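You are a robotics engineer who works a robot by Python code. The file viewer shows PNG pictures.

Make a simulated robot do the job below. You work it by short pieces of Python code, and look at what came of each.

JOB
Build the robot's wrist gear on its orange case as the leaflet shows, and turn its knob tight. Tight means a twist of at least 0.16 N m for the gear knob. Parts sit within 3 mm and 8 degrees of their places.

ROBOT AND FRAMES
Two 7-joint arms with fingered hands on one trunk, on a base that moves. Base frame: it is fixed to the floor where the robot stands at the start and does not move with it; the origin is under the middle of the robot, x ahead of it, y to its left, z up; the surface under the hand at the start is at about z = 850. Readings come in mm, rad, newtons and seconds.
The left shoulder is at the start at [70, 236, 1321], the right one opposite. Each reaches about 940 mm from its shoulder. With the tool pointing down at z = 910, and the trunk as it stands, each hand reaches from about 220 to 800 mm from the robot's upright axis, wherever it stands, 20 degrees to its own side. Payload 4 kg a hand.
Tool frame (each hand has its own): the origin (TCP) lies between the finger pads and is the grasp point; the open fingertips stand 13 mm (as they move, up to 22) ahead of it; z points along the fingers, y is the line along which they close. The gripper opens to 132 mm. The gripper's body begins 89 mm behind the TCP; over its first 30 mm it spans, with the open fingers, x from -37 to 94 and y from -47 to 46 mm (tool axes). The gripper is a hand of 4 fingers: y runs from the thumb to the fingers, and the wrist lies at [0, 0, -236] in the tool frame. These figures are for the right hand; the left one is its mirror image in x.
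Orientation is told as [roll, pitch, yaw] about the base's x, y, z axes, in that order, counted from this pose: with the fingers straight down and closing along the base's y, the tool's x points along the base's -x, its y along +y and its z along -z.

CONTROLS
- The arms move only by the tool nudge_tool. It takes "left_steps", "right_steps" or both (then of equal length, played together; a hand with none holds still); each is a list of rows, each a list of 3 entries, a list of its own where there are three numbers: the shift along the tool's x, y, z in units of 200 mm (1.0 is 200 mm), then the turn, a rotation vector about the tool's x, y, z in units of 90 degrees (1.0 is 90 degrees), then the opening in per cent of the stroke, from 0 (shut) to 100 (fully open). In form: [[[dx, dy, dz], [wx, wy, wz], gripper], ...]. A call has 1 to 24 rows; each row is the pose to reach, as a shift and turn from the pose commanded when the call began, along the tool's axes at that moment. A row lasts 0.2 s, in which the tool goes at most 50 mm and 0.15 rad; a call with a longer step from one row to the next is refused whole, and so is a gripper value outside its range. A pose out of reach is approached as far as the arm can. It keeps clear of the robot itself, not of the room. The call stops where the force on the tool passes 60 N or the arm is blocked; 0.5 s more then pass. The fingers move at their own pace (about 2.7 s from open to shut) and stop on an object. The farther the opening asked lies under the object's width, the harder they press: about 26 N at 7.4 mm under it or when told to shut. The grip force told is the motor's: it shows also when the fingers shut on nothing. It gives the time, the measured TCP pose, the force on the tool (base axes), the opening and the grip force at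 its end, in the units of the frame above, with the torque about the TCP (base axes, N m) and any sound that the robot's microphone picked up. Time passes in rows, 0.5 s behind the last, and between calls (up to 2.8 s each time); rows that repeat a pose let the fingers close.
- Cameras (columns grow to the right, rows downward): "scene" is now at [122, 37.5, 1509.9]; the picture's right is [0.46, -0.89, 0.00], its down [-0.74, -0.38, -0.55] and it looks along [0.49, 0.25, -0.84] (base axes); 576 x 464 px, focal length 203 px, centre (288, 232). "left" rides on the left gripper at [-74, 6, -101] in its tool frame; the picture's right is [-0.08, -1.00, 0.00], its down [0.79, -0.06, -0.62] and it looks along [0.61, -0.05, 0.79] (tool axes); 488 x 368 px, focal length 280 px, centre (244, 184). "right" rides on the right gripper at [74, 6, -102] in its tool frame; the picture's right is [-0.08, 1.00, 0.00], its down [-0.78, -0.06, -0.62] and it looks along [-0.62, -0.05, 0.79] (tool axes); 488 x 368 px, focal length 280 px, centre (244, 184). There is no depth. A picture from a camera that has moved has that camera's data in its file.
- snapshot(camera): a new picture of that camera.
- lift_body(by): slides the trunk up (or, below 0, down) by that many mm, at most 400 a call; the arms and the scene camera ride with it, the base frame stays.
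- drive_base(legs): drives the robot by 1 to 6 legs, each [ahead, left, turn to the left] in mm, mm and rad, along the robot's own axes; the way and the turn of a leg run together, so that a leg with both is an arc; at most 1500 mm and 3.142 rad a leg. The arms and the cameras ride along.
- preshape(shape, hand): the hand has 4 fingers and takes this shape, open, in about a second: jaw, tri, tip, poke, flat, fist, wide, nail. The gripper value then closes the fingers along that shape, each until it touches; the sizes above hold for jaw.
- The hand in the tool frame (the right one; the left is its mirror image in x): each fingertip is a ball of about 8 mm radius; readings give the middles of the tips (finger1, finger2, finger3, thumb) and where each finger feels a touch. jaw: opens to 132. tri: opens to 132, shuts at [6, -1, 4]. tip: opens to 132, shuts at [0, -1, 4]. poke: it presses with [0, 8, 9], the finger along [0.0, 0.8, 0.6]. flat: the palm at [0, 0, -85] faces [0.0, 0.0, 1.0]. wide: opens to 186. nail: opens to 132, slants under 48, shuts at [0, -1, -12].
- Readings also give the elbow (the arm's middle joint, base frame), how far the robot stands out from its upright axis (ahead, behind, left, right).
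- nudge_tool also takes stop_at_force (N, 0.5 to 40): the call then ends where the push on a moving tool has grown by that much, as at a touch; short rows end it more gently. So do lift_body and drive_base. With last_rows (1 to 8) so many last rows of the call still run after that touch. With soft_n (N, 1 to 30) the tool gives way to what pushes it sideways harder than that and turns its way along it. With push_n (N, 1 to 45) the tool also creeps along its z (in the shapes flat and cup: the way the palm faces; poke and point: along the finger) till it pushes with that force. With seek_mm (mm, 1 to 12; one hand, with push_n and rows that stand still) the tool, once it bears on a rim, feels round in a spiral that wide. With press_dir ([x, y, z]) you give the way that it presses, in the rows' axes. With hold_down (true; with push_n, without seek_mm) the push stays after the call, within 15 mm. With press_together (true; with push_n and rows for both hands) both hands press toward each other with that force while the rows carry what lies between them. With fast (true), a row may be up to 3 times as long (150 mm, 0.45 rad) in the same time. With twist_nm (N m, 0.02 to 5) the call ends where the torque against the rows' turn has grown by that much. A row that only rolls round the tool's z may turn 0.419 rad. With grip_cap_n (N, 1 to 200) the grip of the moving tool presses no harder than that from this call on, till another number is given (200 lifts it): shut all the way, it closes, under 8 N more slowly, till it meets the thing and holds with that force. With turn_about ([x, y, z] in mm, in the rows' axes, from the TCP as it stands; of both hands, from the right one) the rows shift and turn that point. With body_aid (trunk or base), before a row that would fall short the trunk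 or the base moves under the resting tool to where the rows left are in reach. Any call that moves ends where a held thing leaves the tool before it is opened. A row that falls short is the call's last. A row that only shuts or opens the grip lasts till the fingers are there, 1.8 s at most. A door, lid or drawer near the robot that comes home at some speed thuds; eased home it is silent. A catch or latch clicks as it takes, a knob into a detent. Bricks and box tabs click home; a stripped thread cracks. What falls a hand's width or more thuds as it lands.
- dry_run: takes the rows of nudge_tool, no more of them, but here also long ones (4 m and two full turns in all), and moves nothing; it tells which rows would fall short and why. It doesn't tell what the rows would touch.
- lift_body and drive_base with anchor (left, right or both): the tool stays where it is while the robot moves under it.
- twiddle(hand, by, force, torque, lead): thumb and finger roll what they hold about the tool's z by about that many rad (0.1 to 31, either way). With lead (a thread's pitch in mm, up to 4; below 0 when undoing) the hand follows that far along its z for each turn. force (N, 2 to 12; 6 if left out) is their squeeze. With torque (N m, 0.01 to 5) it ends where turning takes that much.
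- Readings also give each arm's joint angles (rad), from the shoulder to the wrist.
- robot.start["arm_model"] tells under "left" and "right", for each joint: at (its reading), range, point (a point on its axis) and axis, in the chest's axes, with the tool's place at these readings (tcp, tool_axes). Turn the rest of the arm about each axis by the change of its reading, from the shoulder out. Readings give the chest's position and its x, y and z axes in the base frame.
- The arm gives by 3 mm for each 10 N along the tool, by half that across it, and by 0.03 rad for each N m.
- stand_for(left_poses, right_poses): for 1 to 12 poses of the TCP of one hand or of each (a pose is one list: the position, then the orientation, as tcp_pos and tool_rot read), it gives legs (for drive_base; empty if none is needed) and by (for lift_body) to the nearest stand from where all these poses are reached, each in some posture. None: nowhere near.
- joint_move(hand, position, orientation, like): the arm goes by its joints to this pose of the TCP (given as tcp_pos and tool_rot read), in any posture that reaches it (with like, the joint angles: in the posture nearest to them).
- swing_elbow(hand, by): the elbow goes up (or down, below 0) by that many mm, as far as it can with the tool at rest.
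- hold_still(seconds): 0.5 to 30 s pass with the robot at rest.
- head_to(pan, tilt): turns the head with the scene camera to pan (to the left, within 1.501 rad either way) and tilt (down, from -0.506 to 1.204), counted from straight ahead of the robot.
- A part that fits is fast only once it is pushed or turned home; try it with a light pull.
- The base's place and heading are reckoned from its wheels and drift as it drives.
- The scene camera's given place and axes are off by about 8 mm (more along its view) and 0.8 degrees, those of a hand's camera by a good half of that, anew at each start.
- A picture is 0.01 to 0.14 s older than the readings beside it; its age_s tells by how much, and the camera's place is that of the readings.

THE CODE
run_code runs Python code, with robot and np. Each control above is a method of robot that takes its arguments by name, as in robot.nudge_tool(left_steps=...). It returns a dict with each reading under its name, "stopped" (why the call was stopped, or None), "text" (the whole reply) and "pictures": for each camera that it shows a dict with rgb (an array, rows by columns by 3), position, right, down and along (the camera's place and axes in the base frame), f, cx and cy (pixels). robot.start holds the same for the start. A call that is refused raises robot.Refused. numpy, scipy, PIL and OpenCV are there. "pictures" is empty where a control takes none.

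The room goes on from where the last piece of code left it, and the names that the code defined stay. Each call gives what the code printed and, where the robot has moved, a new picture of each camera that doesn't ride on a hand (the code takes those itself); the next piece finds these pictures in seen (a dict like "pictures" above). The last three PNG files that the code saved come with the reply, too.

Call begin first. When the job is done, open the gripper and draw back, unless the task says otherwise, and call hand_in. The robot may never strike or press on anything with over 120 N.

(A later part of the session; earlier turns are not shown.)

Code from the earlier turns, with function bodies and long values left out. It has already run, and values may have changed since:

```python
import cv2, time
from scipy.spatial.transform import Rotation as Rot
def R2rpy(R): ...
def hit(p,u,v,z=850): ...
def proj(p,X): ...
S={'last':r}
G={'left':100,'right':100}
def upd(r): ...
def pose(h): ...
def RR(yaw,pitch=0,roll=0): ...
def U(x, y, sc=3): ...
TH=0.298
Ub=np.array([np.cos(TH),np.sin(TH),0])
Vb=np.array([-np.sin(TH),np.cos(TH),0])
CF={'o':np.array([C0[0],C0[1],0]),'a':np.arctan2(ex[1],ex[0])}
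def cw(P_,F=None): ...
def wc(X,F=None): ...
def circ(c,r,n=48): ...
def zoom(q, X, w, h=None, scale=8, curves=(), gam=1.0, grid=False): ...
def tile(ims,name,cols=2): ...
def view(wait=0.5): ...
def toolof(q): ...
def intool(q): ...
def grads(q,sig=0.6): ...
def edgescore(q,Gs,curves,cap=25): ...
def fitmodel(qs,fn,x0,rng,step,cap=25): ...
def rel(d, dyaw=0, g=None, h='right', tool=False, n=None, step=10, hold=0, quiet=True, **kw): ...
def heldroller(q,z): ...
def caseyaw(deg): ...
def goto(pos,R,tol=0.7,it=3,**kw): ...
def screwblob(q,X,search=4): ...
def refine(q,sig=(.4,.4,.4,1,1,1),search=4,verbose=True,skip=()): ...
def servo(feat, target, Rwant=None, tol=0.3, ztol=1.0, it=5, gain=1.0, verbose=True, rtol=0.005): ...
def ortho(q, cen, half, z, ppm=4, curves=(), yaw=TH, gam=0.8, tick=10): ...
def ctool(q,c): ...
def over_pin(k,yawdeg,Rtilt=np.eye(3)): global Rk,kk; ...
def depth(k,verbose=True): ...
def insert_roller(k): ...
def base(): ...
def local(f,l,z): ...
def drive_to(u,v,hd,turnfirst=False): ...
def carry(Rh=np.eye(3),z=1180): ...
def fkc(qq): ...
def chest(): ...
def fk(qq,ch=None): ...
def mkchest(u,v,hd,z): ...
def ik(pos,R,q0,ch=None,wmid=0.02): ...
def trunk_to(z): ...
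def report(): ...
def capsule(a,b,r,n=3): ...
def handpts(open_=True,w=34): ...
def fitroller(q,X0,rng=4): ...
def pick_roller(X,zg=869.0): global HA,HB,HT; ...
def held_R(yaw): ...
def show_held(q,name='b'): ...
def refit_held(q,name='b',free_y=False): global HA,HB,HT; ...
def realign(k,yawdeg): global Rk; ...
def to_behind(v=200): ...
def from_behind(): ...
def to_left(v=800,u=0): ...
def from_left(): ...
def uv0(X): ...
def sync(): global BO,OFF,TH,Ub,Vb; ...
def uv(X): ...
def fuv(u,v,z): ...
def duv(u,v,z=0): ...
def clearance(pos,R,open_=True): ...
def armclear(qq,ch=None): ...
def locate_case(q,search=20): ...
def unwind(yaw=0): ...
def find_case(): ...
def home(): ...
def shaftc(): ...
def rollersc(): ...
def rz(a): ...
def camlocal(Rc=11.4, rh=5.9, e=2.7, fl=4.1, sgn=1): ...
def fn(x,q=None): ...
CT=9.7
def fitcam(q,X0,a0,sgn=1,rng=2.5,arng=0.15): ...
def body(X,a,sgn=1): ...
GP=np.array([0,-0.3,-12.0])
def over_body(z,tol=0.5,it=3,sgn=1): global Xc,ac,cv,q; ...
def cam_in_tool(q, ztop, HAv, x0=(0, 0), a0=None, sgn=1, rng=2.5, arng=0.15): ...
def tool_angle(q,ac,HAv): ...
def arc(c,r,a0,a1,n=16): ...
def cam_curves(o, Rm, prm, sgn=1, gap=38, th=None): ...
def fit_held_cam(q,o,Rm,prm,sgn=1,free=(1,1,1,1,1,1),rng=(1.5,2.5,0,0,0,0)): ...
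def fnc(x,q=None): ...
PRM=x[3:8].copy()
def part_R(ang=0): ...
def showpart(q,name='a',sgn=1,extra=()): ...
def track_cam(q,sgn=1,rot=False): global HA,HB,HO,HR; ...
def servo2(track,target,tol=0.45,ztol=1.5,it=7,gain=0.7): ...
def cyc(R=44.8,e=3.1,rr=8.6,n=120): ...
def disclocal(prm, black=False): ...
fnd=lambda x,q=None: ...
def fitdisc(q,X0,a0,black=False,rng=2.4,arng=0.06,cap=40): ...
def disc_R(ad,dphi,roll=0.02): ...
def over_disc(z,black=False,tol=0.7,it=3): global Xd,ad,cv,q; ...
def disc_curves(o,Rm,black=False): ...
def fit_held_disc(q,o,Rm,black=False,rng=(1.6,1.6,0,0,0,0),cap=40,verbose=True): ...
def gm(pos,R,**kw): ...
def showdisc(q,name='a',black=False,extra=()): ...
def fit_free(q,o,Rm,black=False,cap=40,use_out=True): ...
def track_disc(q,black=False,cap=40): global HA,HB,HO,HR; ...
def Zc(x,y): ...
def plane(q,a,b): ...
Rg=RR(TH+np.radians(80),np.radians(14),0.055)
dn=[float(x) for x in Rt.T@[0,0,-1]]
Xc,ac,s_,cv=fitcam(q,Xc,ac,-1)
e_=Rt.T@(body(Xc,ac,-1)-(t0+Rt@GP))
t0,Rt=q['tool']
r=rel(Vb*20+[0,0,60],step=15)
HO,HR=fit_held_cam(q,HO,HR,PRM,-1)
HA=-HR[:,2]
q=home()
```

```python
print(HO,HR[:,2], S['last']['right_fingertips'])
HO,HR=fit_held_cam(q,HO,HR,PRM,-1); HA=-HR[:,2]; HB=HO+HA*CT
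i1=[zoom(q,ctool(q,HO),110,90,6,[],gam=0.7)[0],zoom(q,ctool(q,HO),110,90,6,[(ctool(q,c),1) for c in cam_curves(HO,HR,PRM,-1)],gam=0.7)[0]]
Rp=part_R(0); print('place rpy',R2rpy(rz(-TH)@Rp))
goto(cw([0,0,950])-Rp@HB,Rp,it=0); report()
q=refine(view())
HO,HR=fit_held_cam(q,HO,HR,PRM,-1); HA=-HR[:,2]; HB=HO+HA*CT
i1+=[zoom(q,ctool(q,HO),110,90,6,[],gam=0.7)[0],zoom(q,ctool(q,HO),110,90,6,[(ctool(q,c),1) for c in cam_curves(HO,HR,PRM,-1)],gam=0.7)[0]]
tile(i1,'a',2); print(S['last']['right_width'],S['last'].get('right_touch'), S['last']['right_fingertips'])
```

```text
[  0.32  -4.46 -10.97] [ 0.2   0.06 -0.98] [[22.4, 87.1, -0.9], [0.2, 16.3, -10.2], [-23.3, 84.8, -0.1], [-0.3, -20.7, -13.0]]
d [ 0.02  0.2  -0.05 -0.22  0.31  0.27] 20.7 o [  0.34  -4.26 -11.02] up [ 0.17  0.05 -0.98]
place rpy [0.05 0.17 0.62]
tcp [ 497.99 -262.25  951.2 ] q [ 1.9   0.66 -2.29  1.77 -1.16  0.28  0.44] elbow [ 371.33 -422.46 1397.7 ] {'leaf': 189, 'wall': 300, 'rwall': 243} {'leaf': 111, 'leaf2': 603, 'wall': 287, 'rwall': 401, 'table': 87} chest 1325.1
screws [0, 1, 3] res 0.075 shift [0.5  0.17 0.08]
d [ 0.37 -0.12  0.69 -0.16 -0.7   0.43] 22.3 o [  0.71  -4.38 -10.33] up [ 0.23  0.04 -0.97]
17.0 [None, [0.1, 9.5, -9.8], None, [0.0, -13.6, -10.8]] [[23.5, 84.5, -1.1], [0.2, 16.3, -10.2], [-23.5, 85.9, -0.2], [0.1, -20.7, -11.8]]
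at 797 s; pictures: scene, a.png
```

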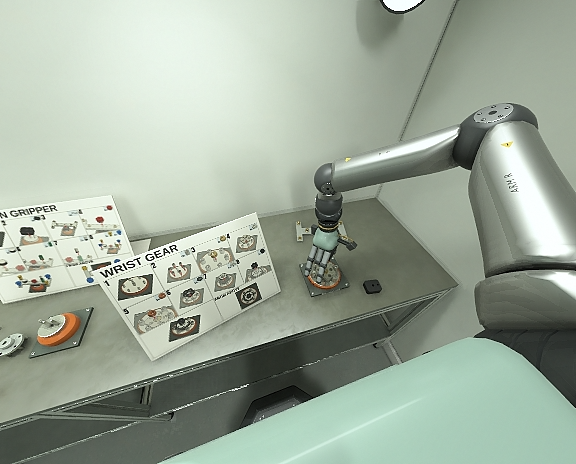

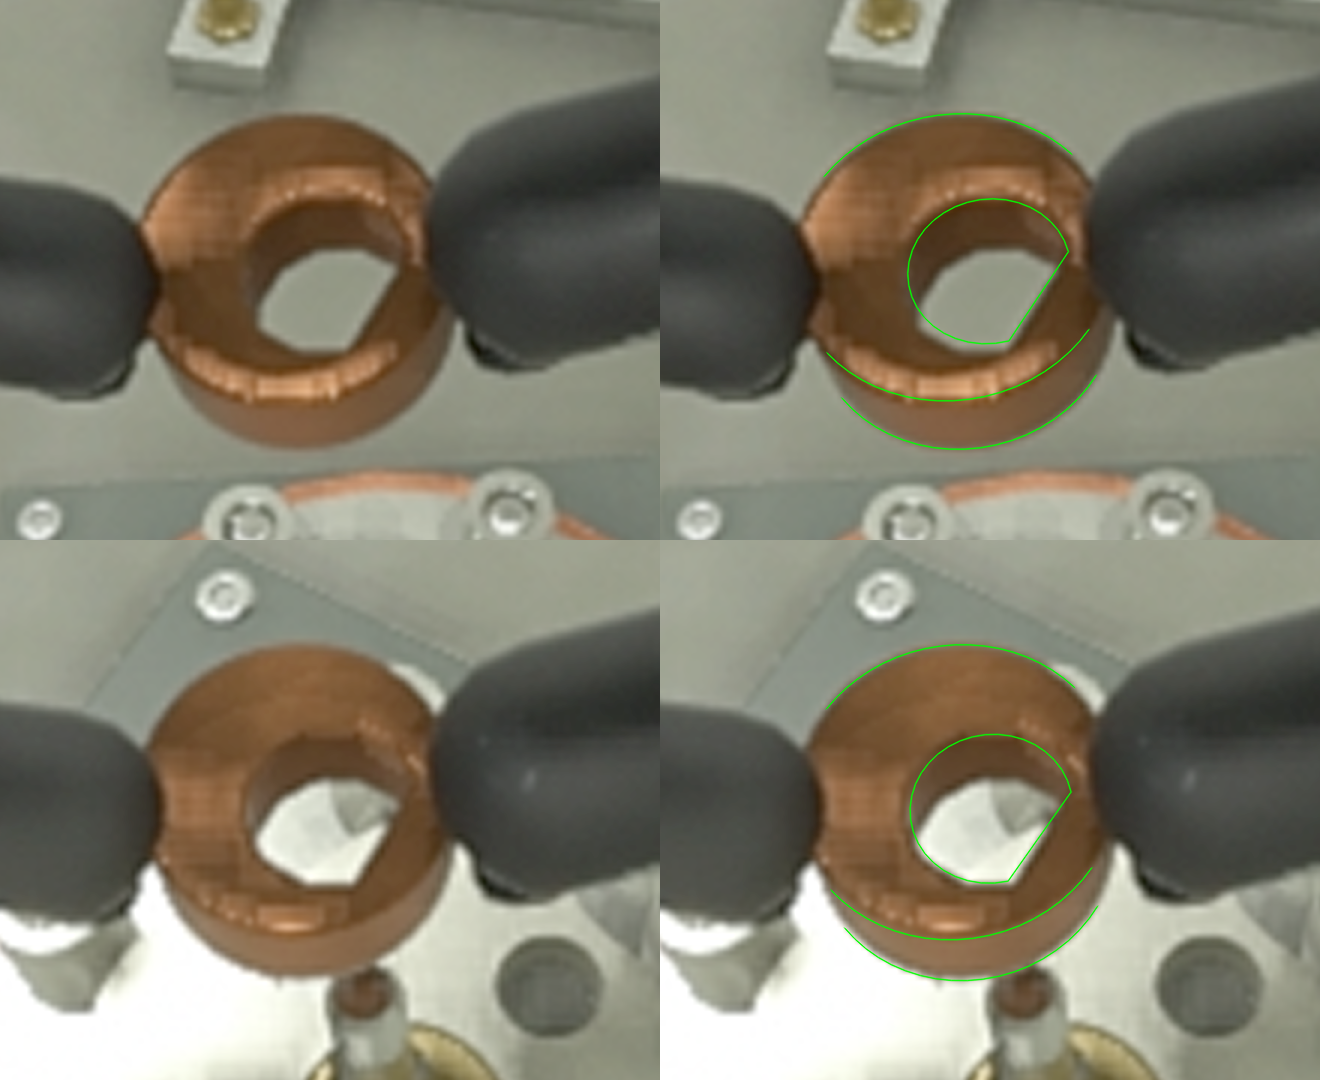

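```python
from matplotlib.path import Path as MPath
def inside(pp,poly): 
    c=poly.astype(np.float32); return np.array([cv2.pointPolygonTest(c,(float(x),float(y)),True) for x,y in pp])
def runs(mask,minlen=3):
    idx=np.where(mask)[0]
    return [g for g in np.split(idx,np.where(np.diff(idx)>1)[0]+1) if len(g)>=minlen]
def camsil_parts(prm,sgn):
    Rc,rh,e,fl,th=prm; a=np.arccos(fl/rh); t=np.linspace(a,2*np.pi-a,48); arc_=np.stack([rh*np.cos(t),rh*np.sin(t),0*t],1); line=np.linspace(arc_[-1],arc_[0],14)
    out=circ([sgn*e,0,0],Rc,72); dz=np.array([0,0,th])
    return [out,out-dz,arc_,line,arc_-dz,line-dz]
def camsil_sel(qt,o,Rm,prm,sgn,ygap=9.3):
    P_=[c@Rm.T+o for c in camsil_parts(prm,sgn)]; pp=[proj(qt,c) for c in P_]; sel=[]
    yc=(o+sgn*prm[2]*Rm[:,0])[1]
    for g in runs((inside(pp[0],pp[1])<-1)&(abs(P_[0][:,1]-yc)<ygap)): sel.append((0,g))
    for g in runs((inside(pp[1],pp[0])<-1)&(abs(P_[1][:,1]-yc)<ygap+1.5)): sel.append((1,g))
    top=np.vstack([pp[2],pp[3]]); bot=np.vstack([pp[4],pp[5]])
    for k in (2,3):
        for g in runs(inside(pp[k],bot)>0.7): sel.append((k,g))
    for k in (4,5):
        for g in runs(inside(pp[k],top)>0.7): sel.append((k,g))
    return sel
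def fit_camsil(q,o,Rm,prm,sgn=-1,free=(1,1,0,1,1,1),pfree=(0,0,0,0,0),rng=(1.5,1.5,0,0,0,0),verbose=True):
    qt=intool(q); sel=camsil_sel(qt,o,Rm,prm,sgn); fr=np.r_[free,pfree].astype(float); idx=np.where(fr)[0]
    def full(y): x=np.zeros(11); x[idx]=y; return x
    def ps_(y): x=full(y); return o+x[:3],Rot.from_rotvec(x[3:6]/12).as_matrix()@Rm,np.array(prm)+x[6:]
    def fn(y,q=None):
        a,b,p_=ps_(y); P_=camsil_parts(p_,sgn); return [P_[k][g]@b.T+a for k,g in sel]
    y=np.zeros(len(idx)); rr=np.r_[rng,0,0,0,0,0][idx]
    for i in range(3): y,s_=fitmodel(qt,fn,y,rr*(i==0),[.5]*len(idx),cap=60)
    a,b,p_=ps_(y)
    if verbose: print('d',full(y)[:6],round(s_,1),'o',a,'up',b[:,2],'ang',np.degrees(np.arctan2(b[1,0],b[0,0])).round(1),'prm',p_)
    return a,b,p_,s_,fn(y)
HO[2]=-11.0
a_,b_,PO,s_,cvs=fit_camsil(q,HO,HR,PRM,-1,pfree=(1,1,1,1,0))
a_,b_,PO,s_,cvs=fit_camsil(q,a_,b_,PO,-1,pfree=(1,1,1,1,0))
tile([zoom(q,ctool(q,HO),90,80,12,[(ctool(q,c),1) for c in cvs],gam=0.7)[0]],'a',1)
```

```text
d [ 0.61  0.04  0.   -0.22 -0.83 -0.75] 41.5 o [  1.32  -4.34 -11.  ] up [ 0.29  0.01 -0.96] ang -57.1 prm [11.83  5.8   2.7   4.27  9.37]
d [-0.02  0.01  0.    0.03  0.03  0.02] 41.4 o [  1.31  -4.33 -11.  ] up [ 0.29  0.01 -0.96] ang -57.0 prm [11.83  5.84  2.7   4.26  9.37]
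at 797 s; pictures: a.png
```

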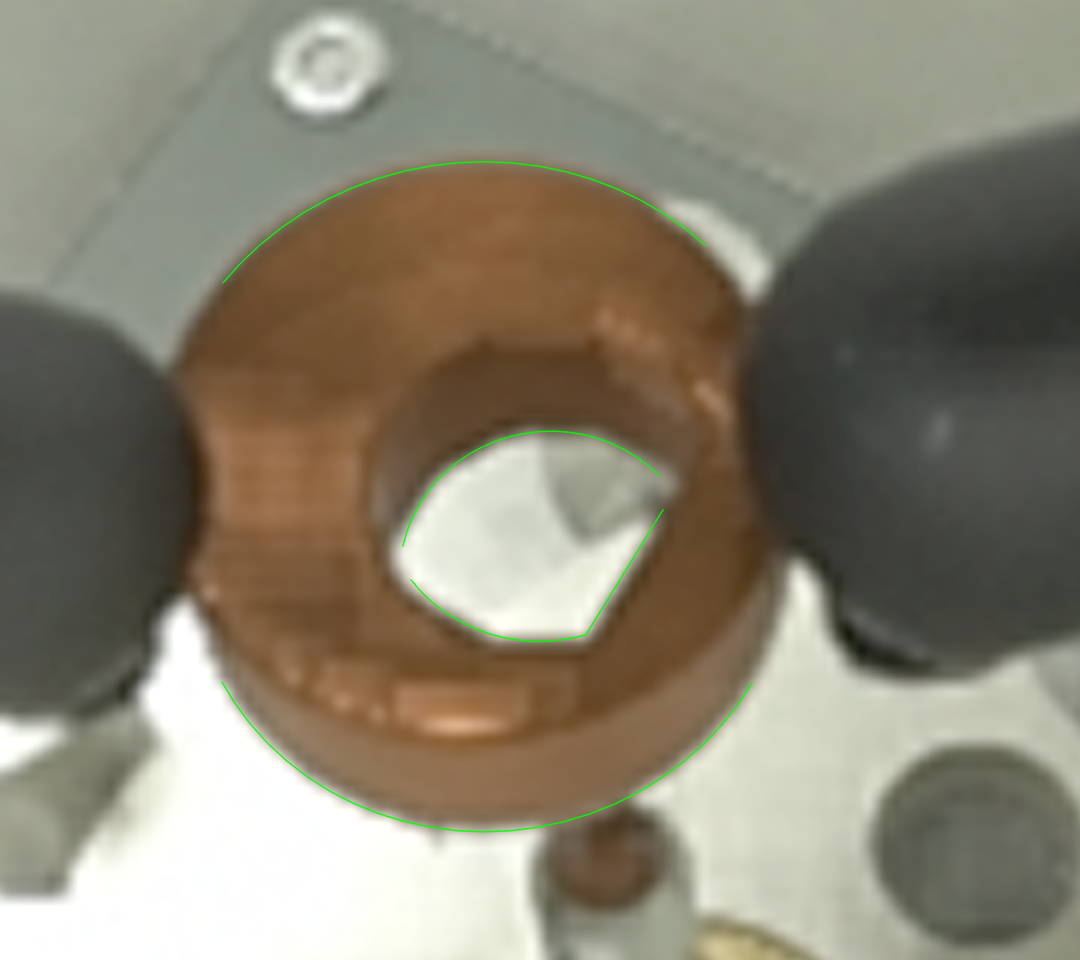

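```python
PO=np.array([11.95,6.1,3.0,4.4,9.6])
def fit_cam2(q,o,Rm,prm=PO,sgn=-1,free=(1,1,0,1,1,1),rng=(1.5,1.5,0,0,0,0),verbose=True,hole=True):
    qt=intool(q); sel=camsil_sel(qt,o,Rm,prm,sgn); idx=np.where(free)[0]; P_=camsil_parts(prm,sgn)
    if not hole: sel=[s for s in sel if s[0]<2]
    yc=(o+sgn*prm[2]*Rm[:,0])[1]; W0=P_[0]@Rm.T+o
    loc=[P_[k][g] for k,g in sel if k in (1,4,5)]+[P_[0][g] for g in runs(abs(W0[:,1]-yc)<9.3)]+([P_[2],P_[3]] if hole else [])
    def full(y): x=np.zeros(6); x[idx]=y; return x
    def ps_(y): x=full(y); return o+x[:3],Rot.from_rotvec(x[3:6]/12).as_matrix()@Rm
    def fn(y,q=None): a,b=ps_(y); return [c@b.T+a for c in loc]
    y=np.zeros(len(idx)); rr=np.array(rng)[idx]
    for i in range(2): y,s_=fitmodel(qt,fn,y,rr*(i==0),[.5]*len(idx),cap=50)
    a,b=ps_(y)
    if verbose: print('d',full(y),round(s_,1),'o',a,'up',b[:,2],'ang',np.degrees(np.arctan2(b[1,0],b[0,0])).round(1))
    return a,b,s_,fn(y),full(y)
HO,HR,s_,cvs,_=fit_cam2(q,HO,HR); HA=-HR[:,2]; HB=HO+HA*CT
def trk_o(q):
    global HO,HR,HA,HB,cvs
    a,b,s_,cvs,x=fit_cam2(q,HO,HR,free=(1,1,0,0,0,0),verbose=False,hole=False)
    assert s_>12 and np.abs(x).max()<1.6,('cam moved',x,s_)
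    HO=a; HB=HO+HA*CT; return x[:2],s_
Rp=part_R(0); print('place rpy',R2rpy(rz(-TH)@Rp))
goto(cw([0.85,0,930])-Rp@HB,Rp,it=1)
q,e_=servo2(trk_o,cw([0.85,0,927]))
print('part rot err deg',Rot.from_matrix(rz(-CF['a'])@q['tool'][1]@HR).as_rotvec()*57.3)
showpart(q,sgn=-1)
```

```text
d [ 0.27  0.09  0.    0.09 -0.26 -0.62] 26.8 o [  0.98  -4.29 -11.  ] up [ 0.25  0.04 -0.97] ang -56.2
place rpy [0.04 0.25 0.6 ]
  err(case) [ 0.35 -1.04 -1.54] n 3 trk [ 0.02 -0.08] 19.1 F [-0.06, -0.56, -0.27]
  err(case) [ 0.12 -0.54 -1.18] n 3 trk [-0.02 -0.03] 19.1 F [0.15, -0.11, -0.66]
  err(case) [-0.83  0.22 -0.53] n 3 trk [ 0.03 -0.03] 18.7 F [-0.3, 0.27, -0.48]
  err(case) [-0.84  0.17 -0.54] n 3 trk [ 0.   -0.03] 19.0 F [0.35, -0.13, -0.58]
  err(case) [-0.85  0.19 -0.56] n 3 trk [0. 0.] 18.7 F [0.08, -0.07, -0.2]
  err(case) [ 0.58 -0.25 -0.69] n 3 trk [-0.02  0.03] 19.0 F [-0.2, -0.16, -0.2]
  err(case) [-0.17  0.85 -0.85] n 3 trk [-0.    0.01] 18.0 F [-0.13, 0.01, -0.07]
  err(case) [-0.29  0.11 -1.25] n 3 trk [0.   0.02] 18.7 F [0.2, 0.08, 0.14]
part rot err deg [ 0.06  0.24 -0.05]
at 806 s; pictures: scene, a.png
```

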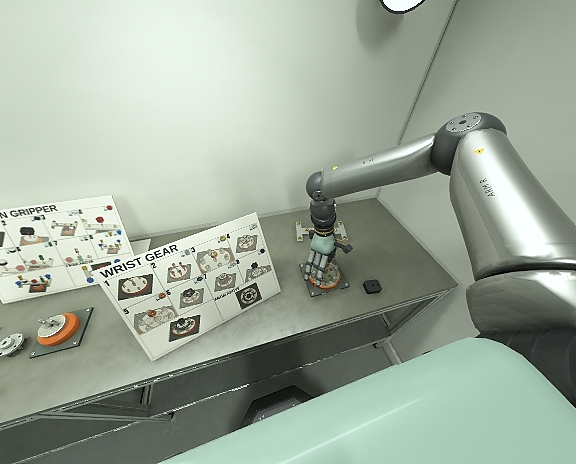

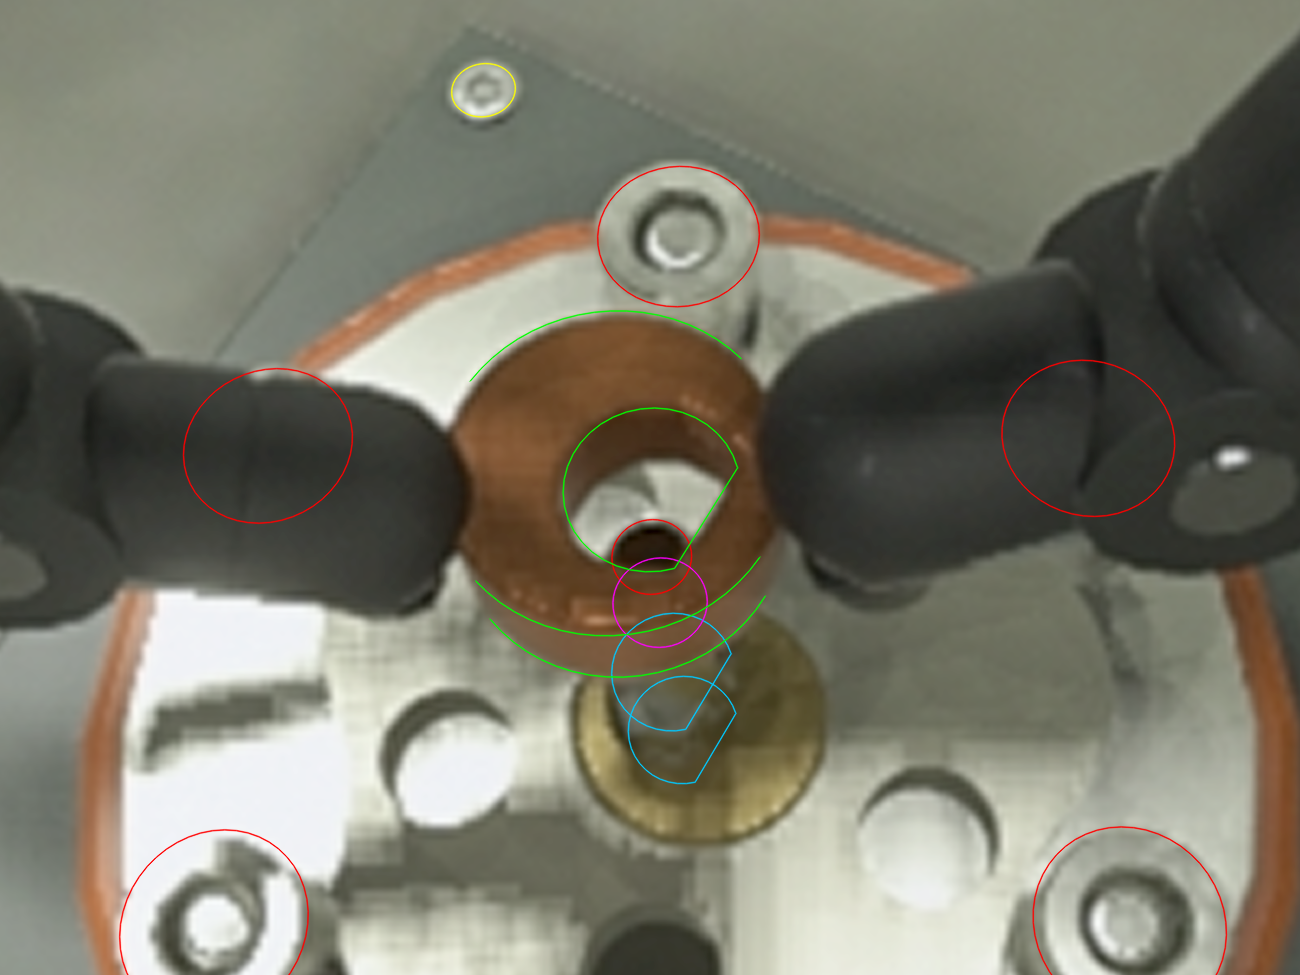

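```python
r=rel([0,0,-15],step=3,stop_at_force=2,quiet=False)
q=refine(view()); print(trk_o(q)); print('HB',wc(ctool(q,HB)),r.get('right_touch'),S['last']['right_mean force'])
showpart(q,sgn=-1)
```

```text
right t 807.1 pos [526.5, -137.1, 912.4] rot [0.044, 0.247, 0.848] F [-0.1, -0.2, -0.8] M [0.02, -0.02, 0.0] w 16.9 gf 4.7 stop None
   | right_touch: [-, [-0.2, 9.8, -9.1], -, [0.3, -13.4, -11.9]]
   | right joints allow a turn about the tool's z of: [2.618, -3.491]
screws [0, 1, 3] res 0.06 shift [-0.15  0.65 -0.3 ]
(array([ 0.11, -0.05]), np.float64(19.533440201196875))
HB [  0.66   1.94 913.43] [None, [-0.2, 9.8, -9.1], None, [0.3, -13.4, -11.9]] [-0.21, 0.01, -0.39]
at 808 s; pictures: scene, a.png
```

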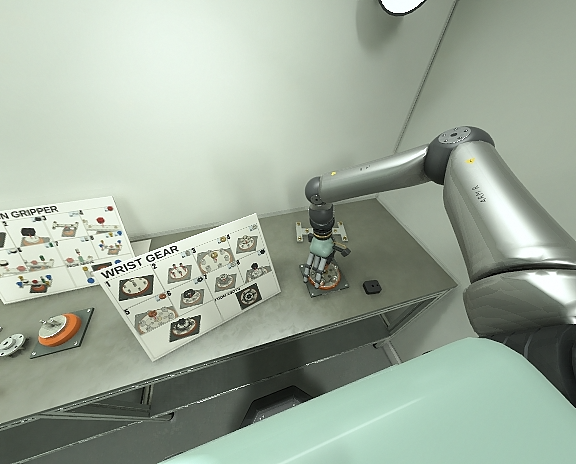

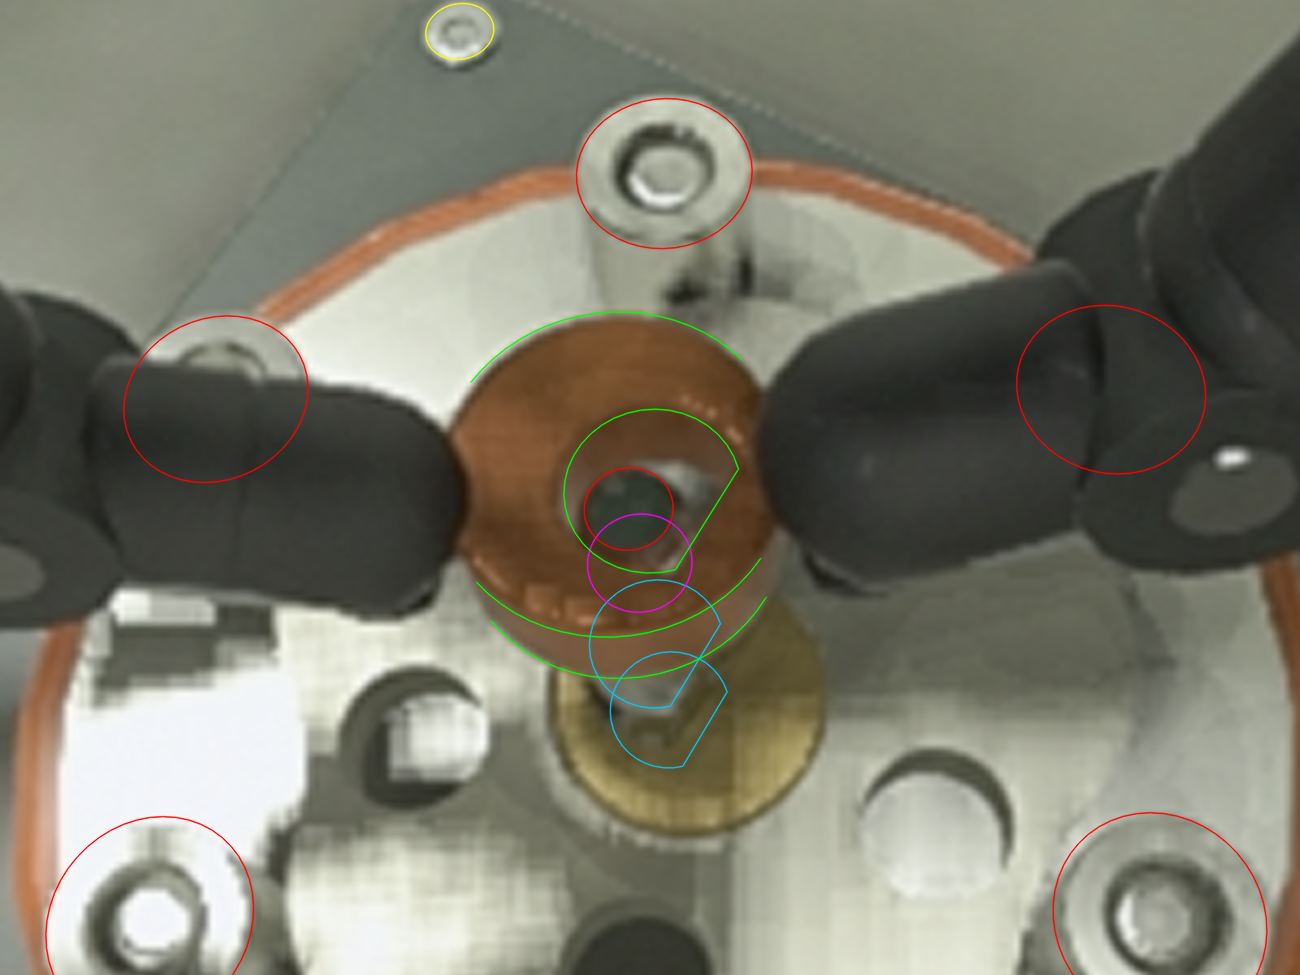

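```python
e_=cw([0.5,0.3,898])-ctool(q,HB)
r=rel(e_,step=3,stop_at_force=2,quiet=False)
q,e_=servo2(trk_o,cw([0.1,0,896]),tol=0.5,it=5,gain=0.8)
print('part rot err deg',Rot.from_matrix(rz(-CF['a'])@q['tool'][1]@HR).as_rotvec()*57.3, S['last'].get('right_touch'))
showpart(q,sgn=-1)
```

```text
right t 809.2 pos [522.5, -136.9, 896.3] rot [0.044, 0.247, 0.848] F [0.0, 0.0, 0.5] M [-0.03, 0.01, -0.04] w 16.9 gf 4.2 stop None
   | right_touch: [-, [-0.1, 10.2, -10.6], -, [0.3, -13.8, -10.8]]
   | right joints allow a turn about the tool's z of: [2.618, -3.491]
  err(case) [-0.54  1.42 -1.59] n 3 trk [-0.01  0.17] 16.3 F [0.23, 0.11, -0.64]
  err(case) [-0.08 -0.16 -0.44] n 3 trk [ 0.01 -0.  ] 16.7 F [-0.13, 0.25, 0.16]
part rot err deg [ 0.06  0.31 -0.04] [None, [0.5, 9.9, -9.5], None, [-0.5, -14.4, -10.4]]
at 811 s; pictures: scene, a.png
```

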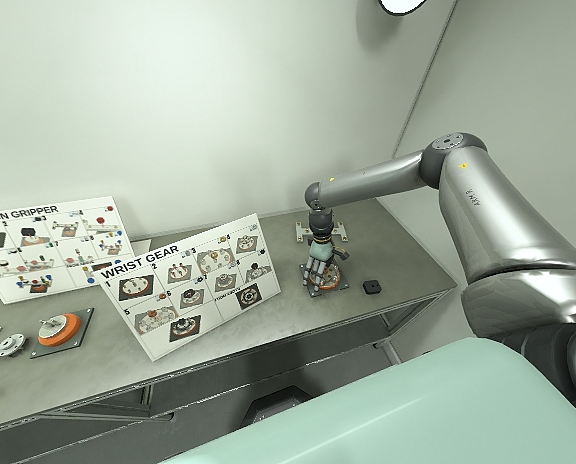

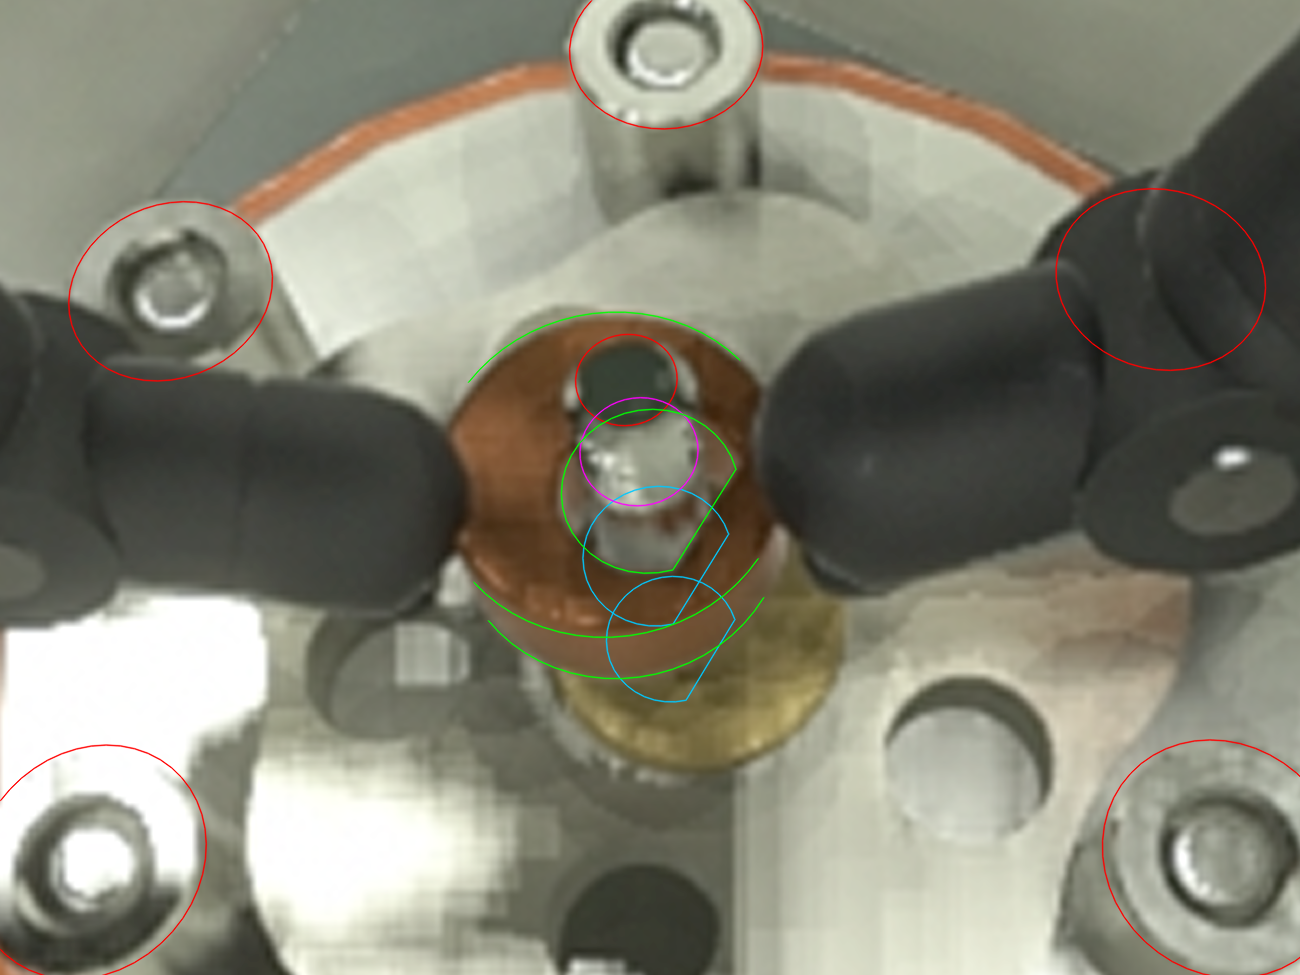

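```python
r=rel([0,0,-12],step=2,stop_at_force=2,quiet=False)
q=refine(view()); 
try: print(trk_o(q))
except AssertionError as e: print(e)
print('HB',wc(ctool(q,HB)),r.get('right_touch'),S['last']['right_mean force'])
showpart(q,sgn=-1)
```

```text
right t 812.1 pos [523.0, -137.5, 893.3] rot [0.044, 0.247, 0.848] F [-0.4, 1.1, -0.2] M [0.02, -0.02, -0.02] w 16.9 gf 4.3 stop stopped in row 4 (right hand): the force on the tool changed by as much as was asked; the commanded pose now lies on the row's line, as far along as the tool got
   | right_touch: [-, [0.1, 10.4, -9.8], -, [-0.1, -14.2, -12.0]]
   | right joints allow a turn about the tool's z of: [2.618, -3.491]
   | stopped in row 4 (right hand): the force on the tool changed by as much as was asked; the commanded pose now lies on the row's line, as far along as the tool got
screws [0, 1, 3] res 0.075 shift [ 0.92  0.48 -0.89]
(array([-0.11,  0.1 ]), np.float64(17.215666726844415))
HB [  0.51  -0.09 893.22] [None, [0.1, 10.4, -9.8], None, [-0.1, -14.2, -12.0]] [-0.32, 0.84, -0.74]
at 813 s; pictures: scene, a.png
```

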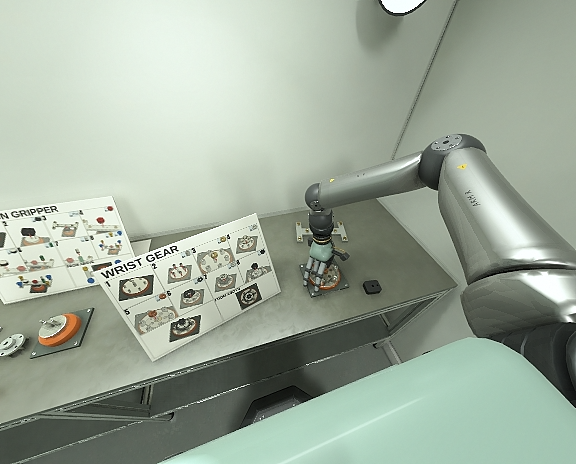

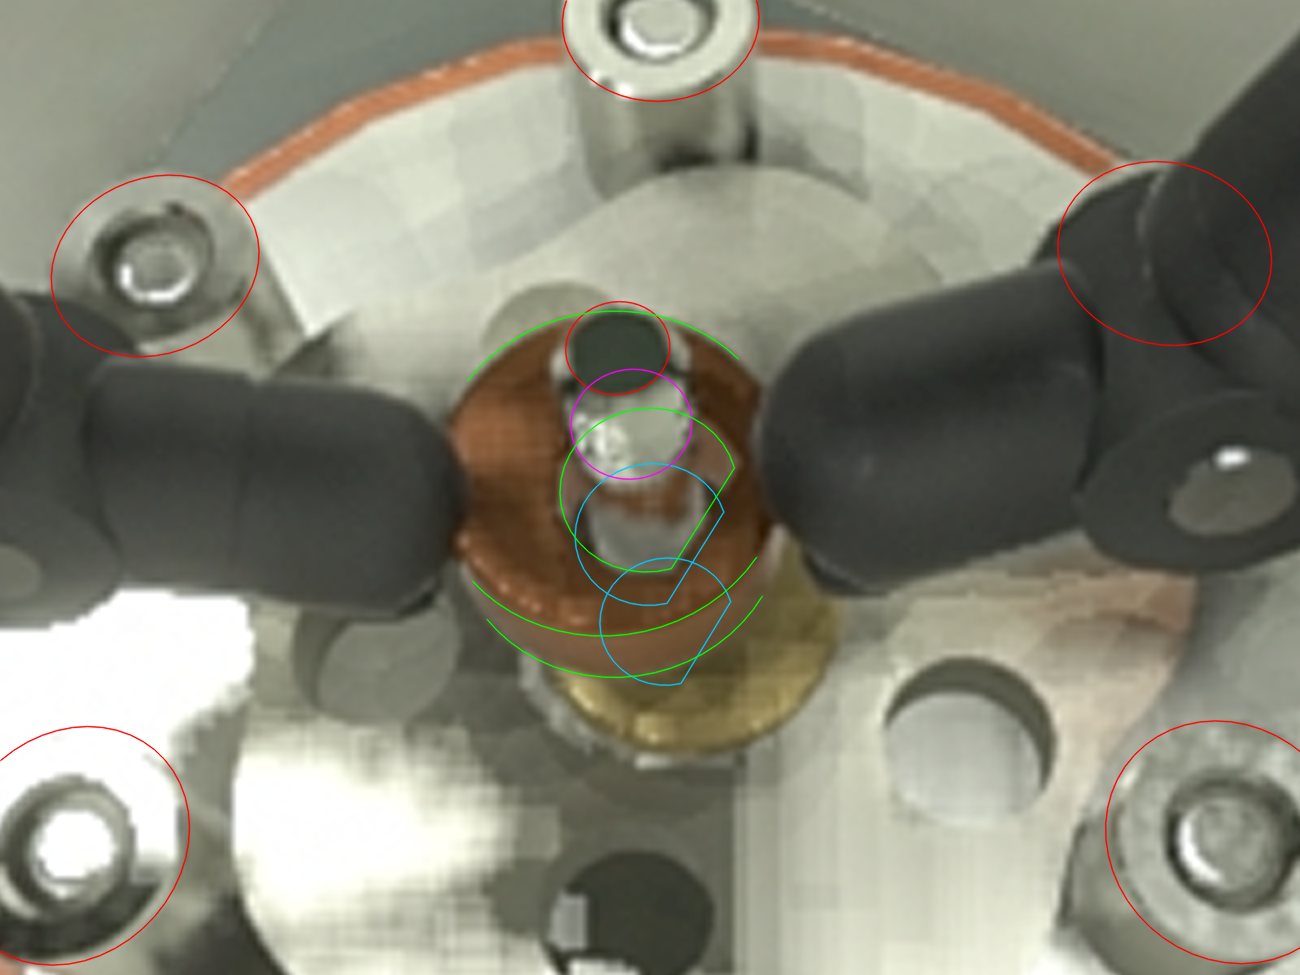

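```python
_,Rt=pose('right'); dn=[float(x) for x in Rt.T@[0,0,-1]]
r=rel(rz(CF['a'])@[-0.5,0.2,0],hold=8,push_n=3.5,press_dir=dn,quiet=False)
q=refine(view()); 
try: print(trk_o(q))
except AssertionError as e: print(e)
print('HB',wc(ctool(q,HB)),r.get('right_touch'),S['last']['right_mean force'])
showpart(q,sgn=-1)
```

```text
right t 814.9 pos [524.2, -137.0, 882.9] rot [0.042, 0.247, 0.849] F [0.8, 0.1, 2.1] M [-0.02, 0.01, 0.01] w 16.8 gf 3.8 stop None
   | right_touch: [-, [0.3, 9.9, -9.3], -, [0.0, -13.6, -11.9]]
   | right joints allow a turn about the tool's z of: [2.618, -3.491]
screws [0, 1, 3] res 0.12 shift [ 0.28  0.14 -0.09]
('cam moved', array([-0.65,  0.13,  0.  ,  0.  ,  0.  ,  0.  ]), np.float64(11.297592569865968))
HB [  0.23  -0.06 883.9 ] [None, [0.3, 9.9, -9.3], None, [0.0, -13.6, -11.9]] [0.26, -0.59, 1.41]
at 815 s; pictures: scene, a.png
```

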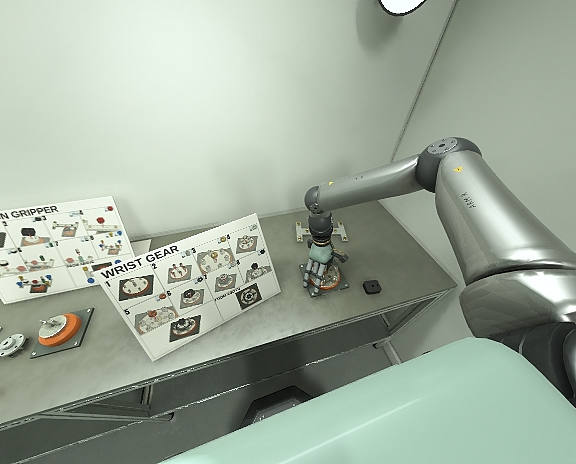

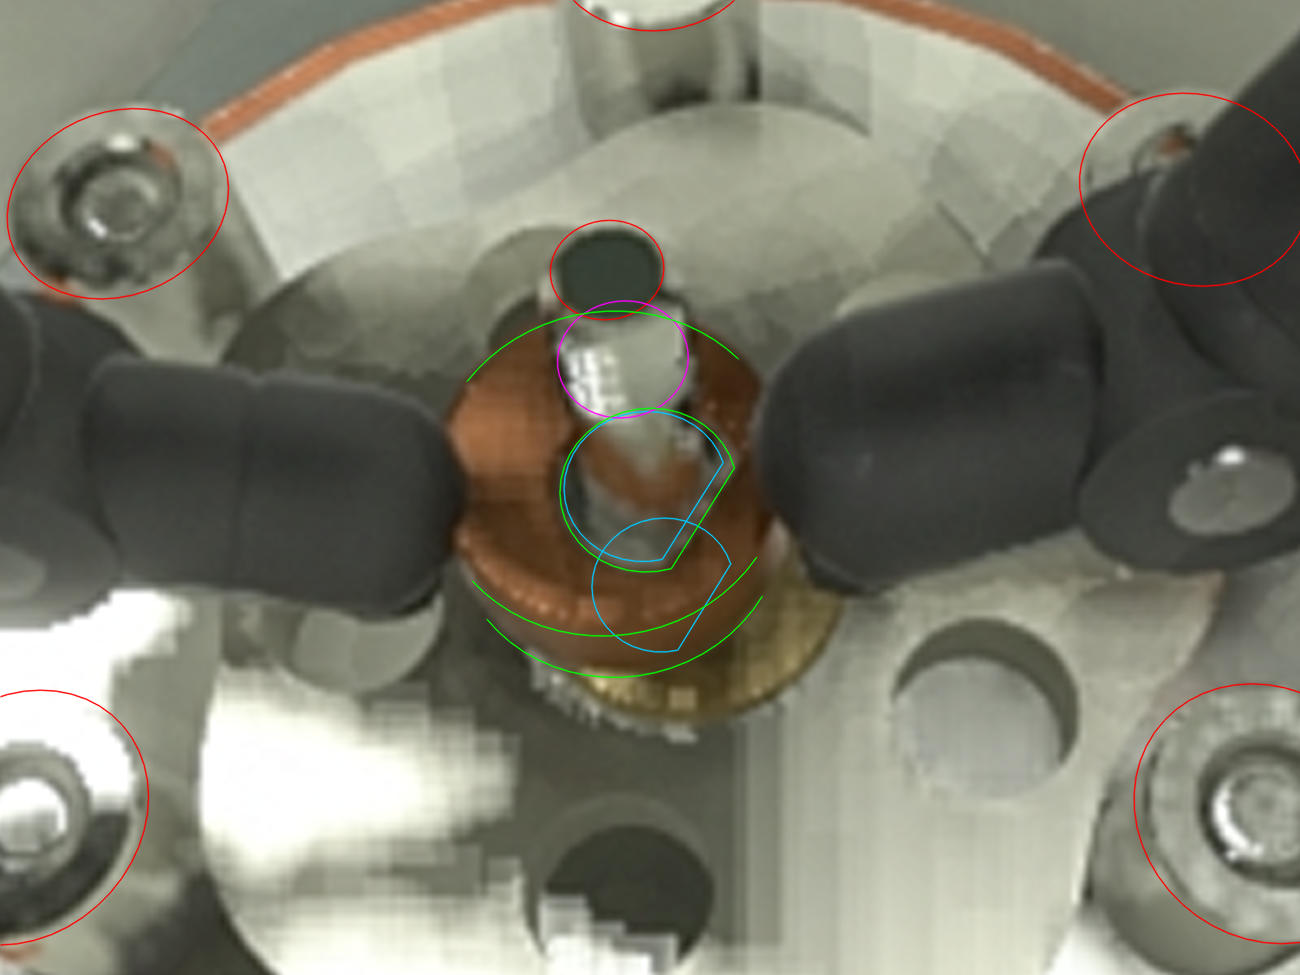

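```python
r=rel([0,0,0],g=24,hold=2,quiet=False)
r=rel([0,0,50],step=10); assert not r['stopped']
goto(cw([0,40,975]),RR(caseyaw(0),0.2),it=0)
q=refine(view())
X_,a_,s_,cv=fitcam(q,cw([0,0,893.6]),CF['a'],-1); print(wc(X_),np.degrees(a_-CF['a']),s_)
Xb,ab,s_,cvb=fitdisc(q,cw([3,0,884]),CF['a']); print(wc(Xb),np.degrees(ab-CF['a']),s_)
tile([zoom(q,cw([0,0,890]),170,150,4,[],gam=0.8)[0],zoom(q,cw([0,0,890]),170,150,4,rollersc()+[(c,1) for c in cv+cvb],gam=0.8)[0]],'a',2)
```

```text
right t 817.5 pos [524.7, -137.2, 883.2] rot [0.04, 0.249, 0.847] F [1.4, -1.9, 2.4] M [-0.03, -0.07, -0.04] w 34.9 gf 0.1 stop None
   | right_touch: [-, -, -, [-6.2, -22.9, -3.6]]
   | right joints allow a turn about the tool's z of: [2.618, -3.491]
screws [0, 1] res 0.105 shift [ 0.27  0.96 -0.2 ]
[  0.11  -0.1  893.6 ] -2.7142317442601223 18.65420825217914
[  2.66  -0.69 885.45] 2.356250185462036 15.229235865959598
at 821 s; pictures: scene, a.png
```

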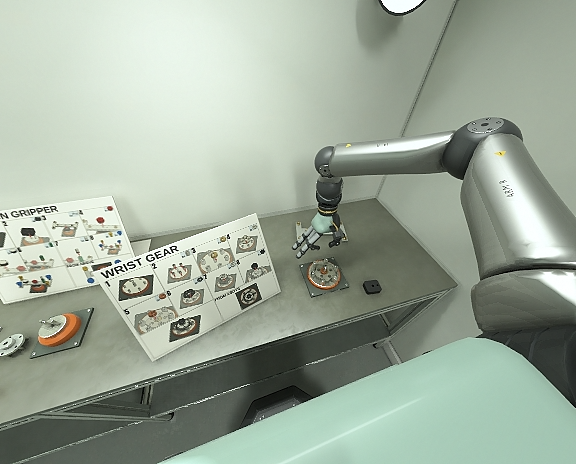

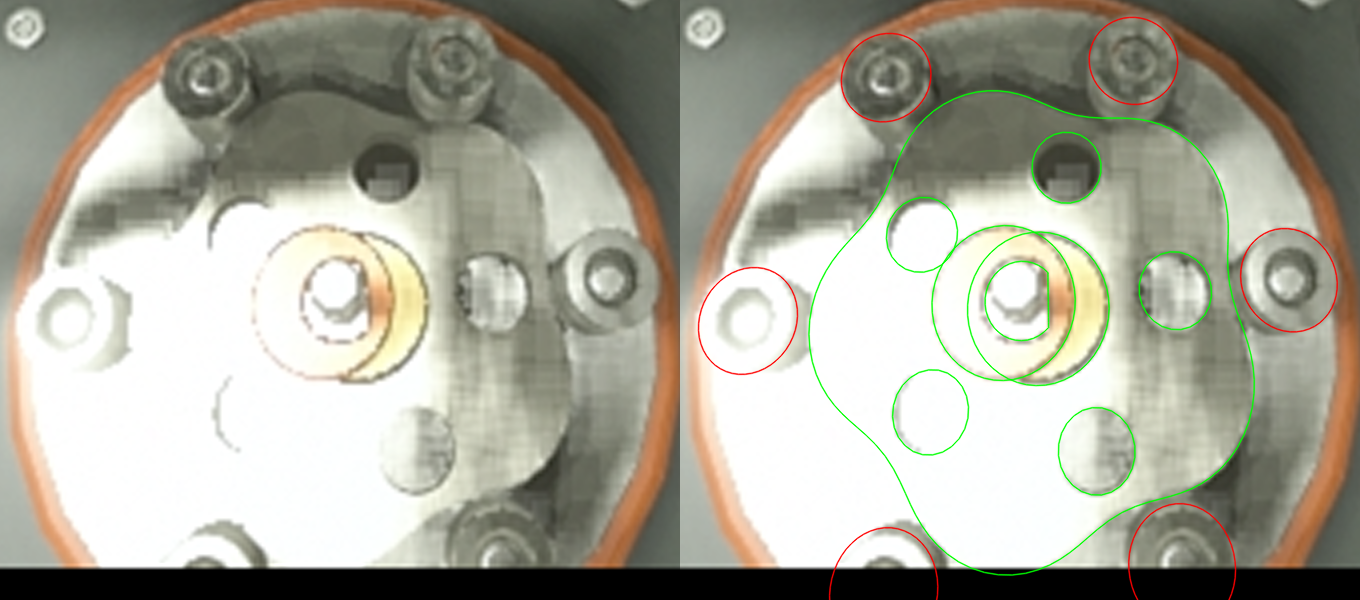

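```python
goto(cw([0,0,1020]),RR(caseyaw(0)),it=0)
upd(robot.preshape(shape='jaw',hand='right')); G['right']=100
rel([0,0,0],g=70,hold=2)
to_behind(200); report()
print(S['last']['right_fingertips'],S['last']['right_width'])
q=view()
tile([zoom(q,(244,184),488,368,2.6,[circ(fuv(775,277,860),38)],gam=0.8)[0]],'a',1)
```

```text
base [  2.21 199.41   0.78] None
tcp [ 702.43  167.54 1188.7 ] q [ 2.31  1.2  -2.4   1.63 -1.43  0.25  0.62] elbow [ 528.68  -59.97 1530.  ] {'leaf': 281, 'wall': 132, 'rwall': 602} {'leaf': 99, 'leaf2': 223, 'wall': 129, 'rwall': 831, 'table': 325} chest 1450.4
[[23.4, 53.1, 5.3], [0.2, 53.7, 5.4], [-22.7, 54.3, 5.0], [0.5, -56.6, 4.1]] 91.9
at 835 s; pictures: scene, a.png
```

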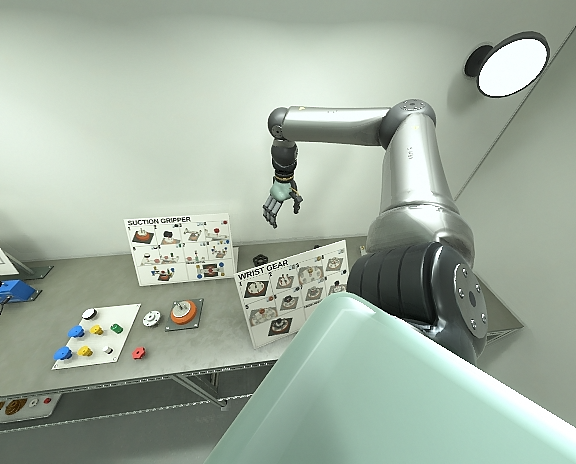

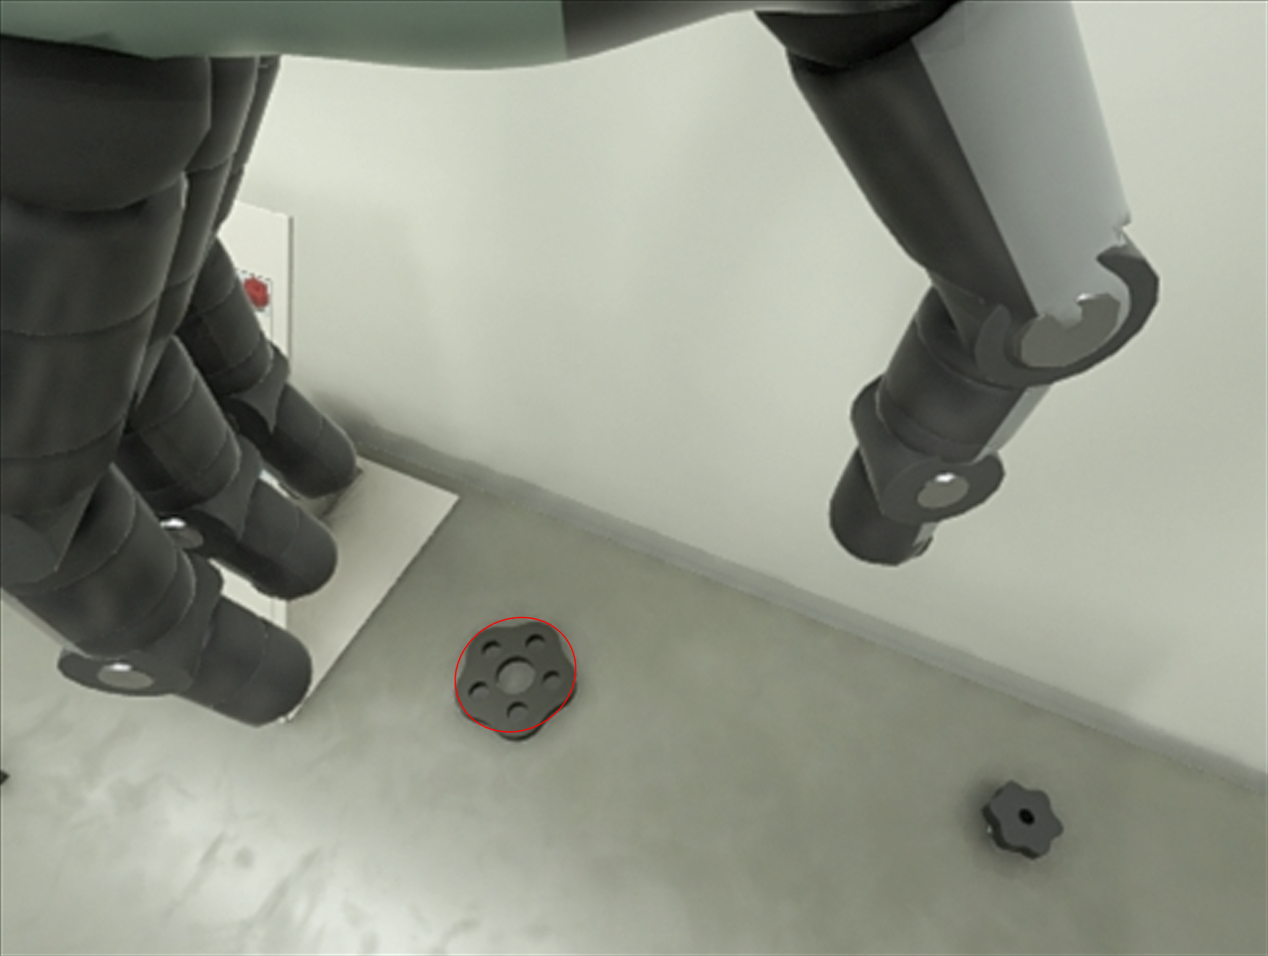

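```python
Xd=hit(q,*U(515,677,2.6),860.3); hl=hit(q,*U(552,678,2.6),860.3); ad=np.arctan2(*(hl-Xd)[1::-1]); print(uv(Xd),np.degrees(ad-TH))
Xk=hit(q,*U(1026,817,2.6),880); print('knob',uv(Xk))
goto(fuv(750,240,1060),RR(TH+0.4),it=0,step=25); report()
trunk_to(1385); report()
goto(fuv(765,270,945),RR(TH+0.3),it=0,step=20); report()
q=view(); Xd,ad,s_,cv=fitdisc(q,Xd,ad,True,rng=5,arng=0.18); print(uv(Xd),np.degrees(ad-TH),s_)
tile([zoom(q,Xd,150,130,4.5,[],gam=0.6)[0],zoom(q,Xd,150,130,4.5,cv,gam=0.6)[0]],'a',2)
```

```text
[771.75 275.58 860.3 ] -66.98679597467655
knob [811.89 -18.47 880.  ]
tcp [ 746.46  241.58 1061.  ] q [ 1.78  0.95 -2.21  1.29 -1.16  0.24  0.74] elbow [ 566.08   40.78 1479.2 ] {'leaf': 202, 'wall': 92, 'rwall': 706} {'leaf': 89, 'leaf2': 87, 'wall': 86, 'rwall': 908, 'table': 197} chest 1447.8
tcp [ 745.35  242.47 1000.  ] q [ 1.78  0.95 -2.2   1.29 -1.16  0.23  0.73] elbow [ 563.32   40.85 1412.4 ] {'leaf': 160, 'wall': 92, 'rwall': 703} {'leaf': 79, 'leaf2': 61, 'wall': 87, 'rwall': 909, 'table': 136} chest 1384.9
Traceback (most recent call last):
  File "code138", line 6, in <module>
    goto(fuv(765,270,945),RR(TH+0.3),it=0,step=20); report()
    ~~~~^^^^^^^^^^^^^^^^^^^^^^^^^^^^^^^^^^^^^^^^^^
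  File "code34", line 6, in goto
    r=gmove(pos,R,open_=False,quiet=True,**kw)
  File "code20", line 13, in gmove
    if min(c['leaf'],c['leaf2'],c['wall'],c['rwall'])<minclr or c['table']<-3: raise Exception(f'clearance {a} {c}')
                                                                               ^^^^^^^^^^^^^^^^^^^^^^^^^^^^^^^^^^^^^
Exception: clearance 0.9 {'leaf': 107, 'leaf2': 11, 'wall': 68, 'rwall': 932, 'table': 86}
at 839 s; pictures: scene
```

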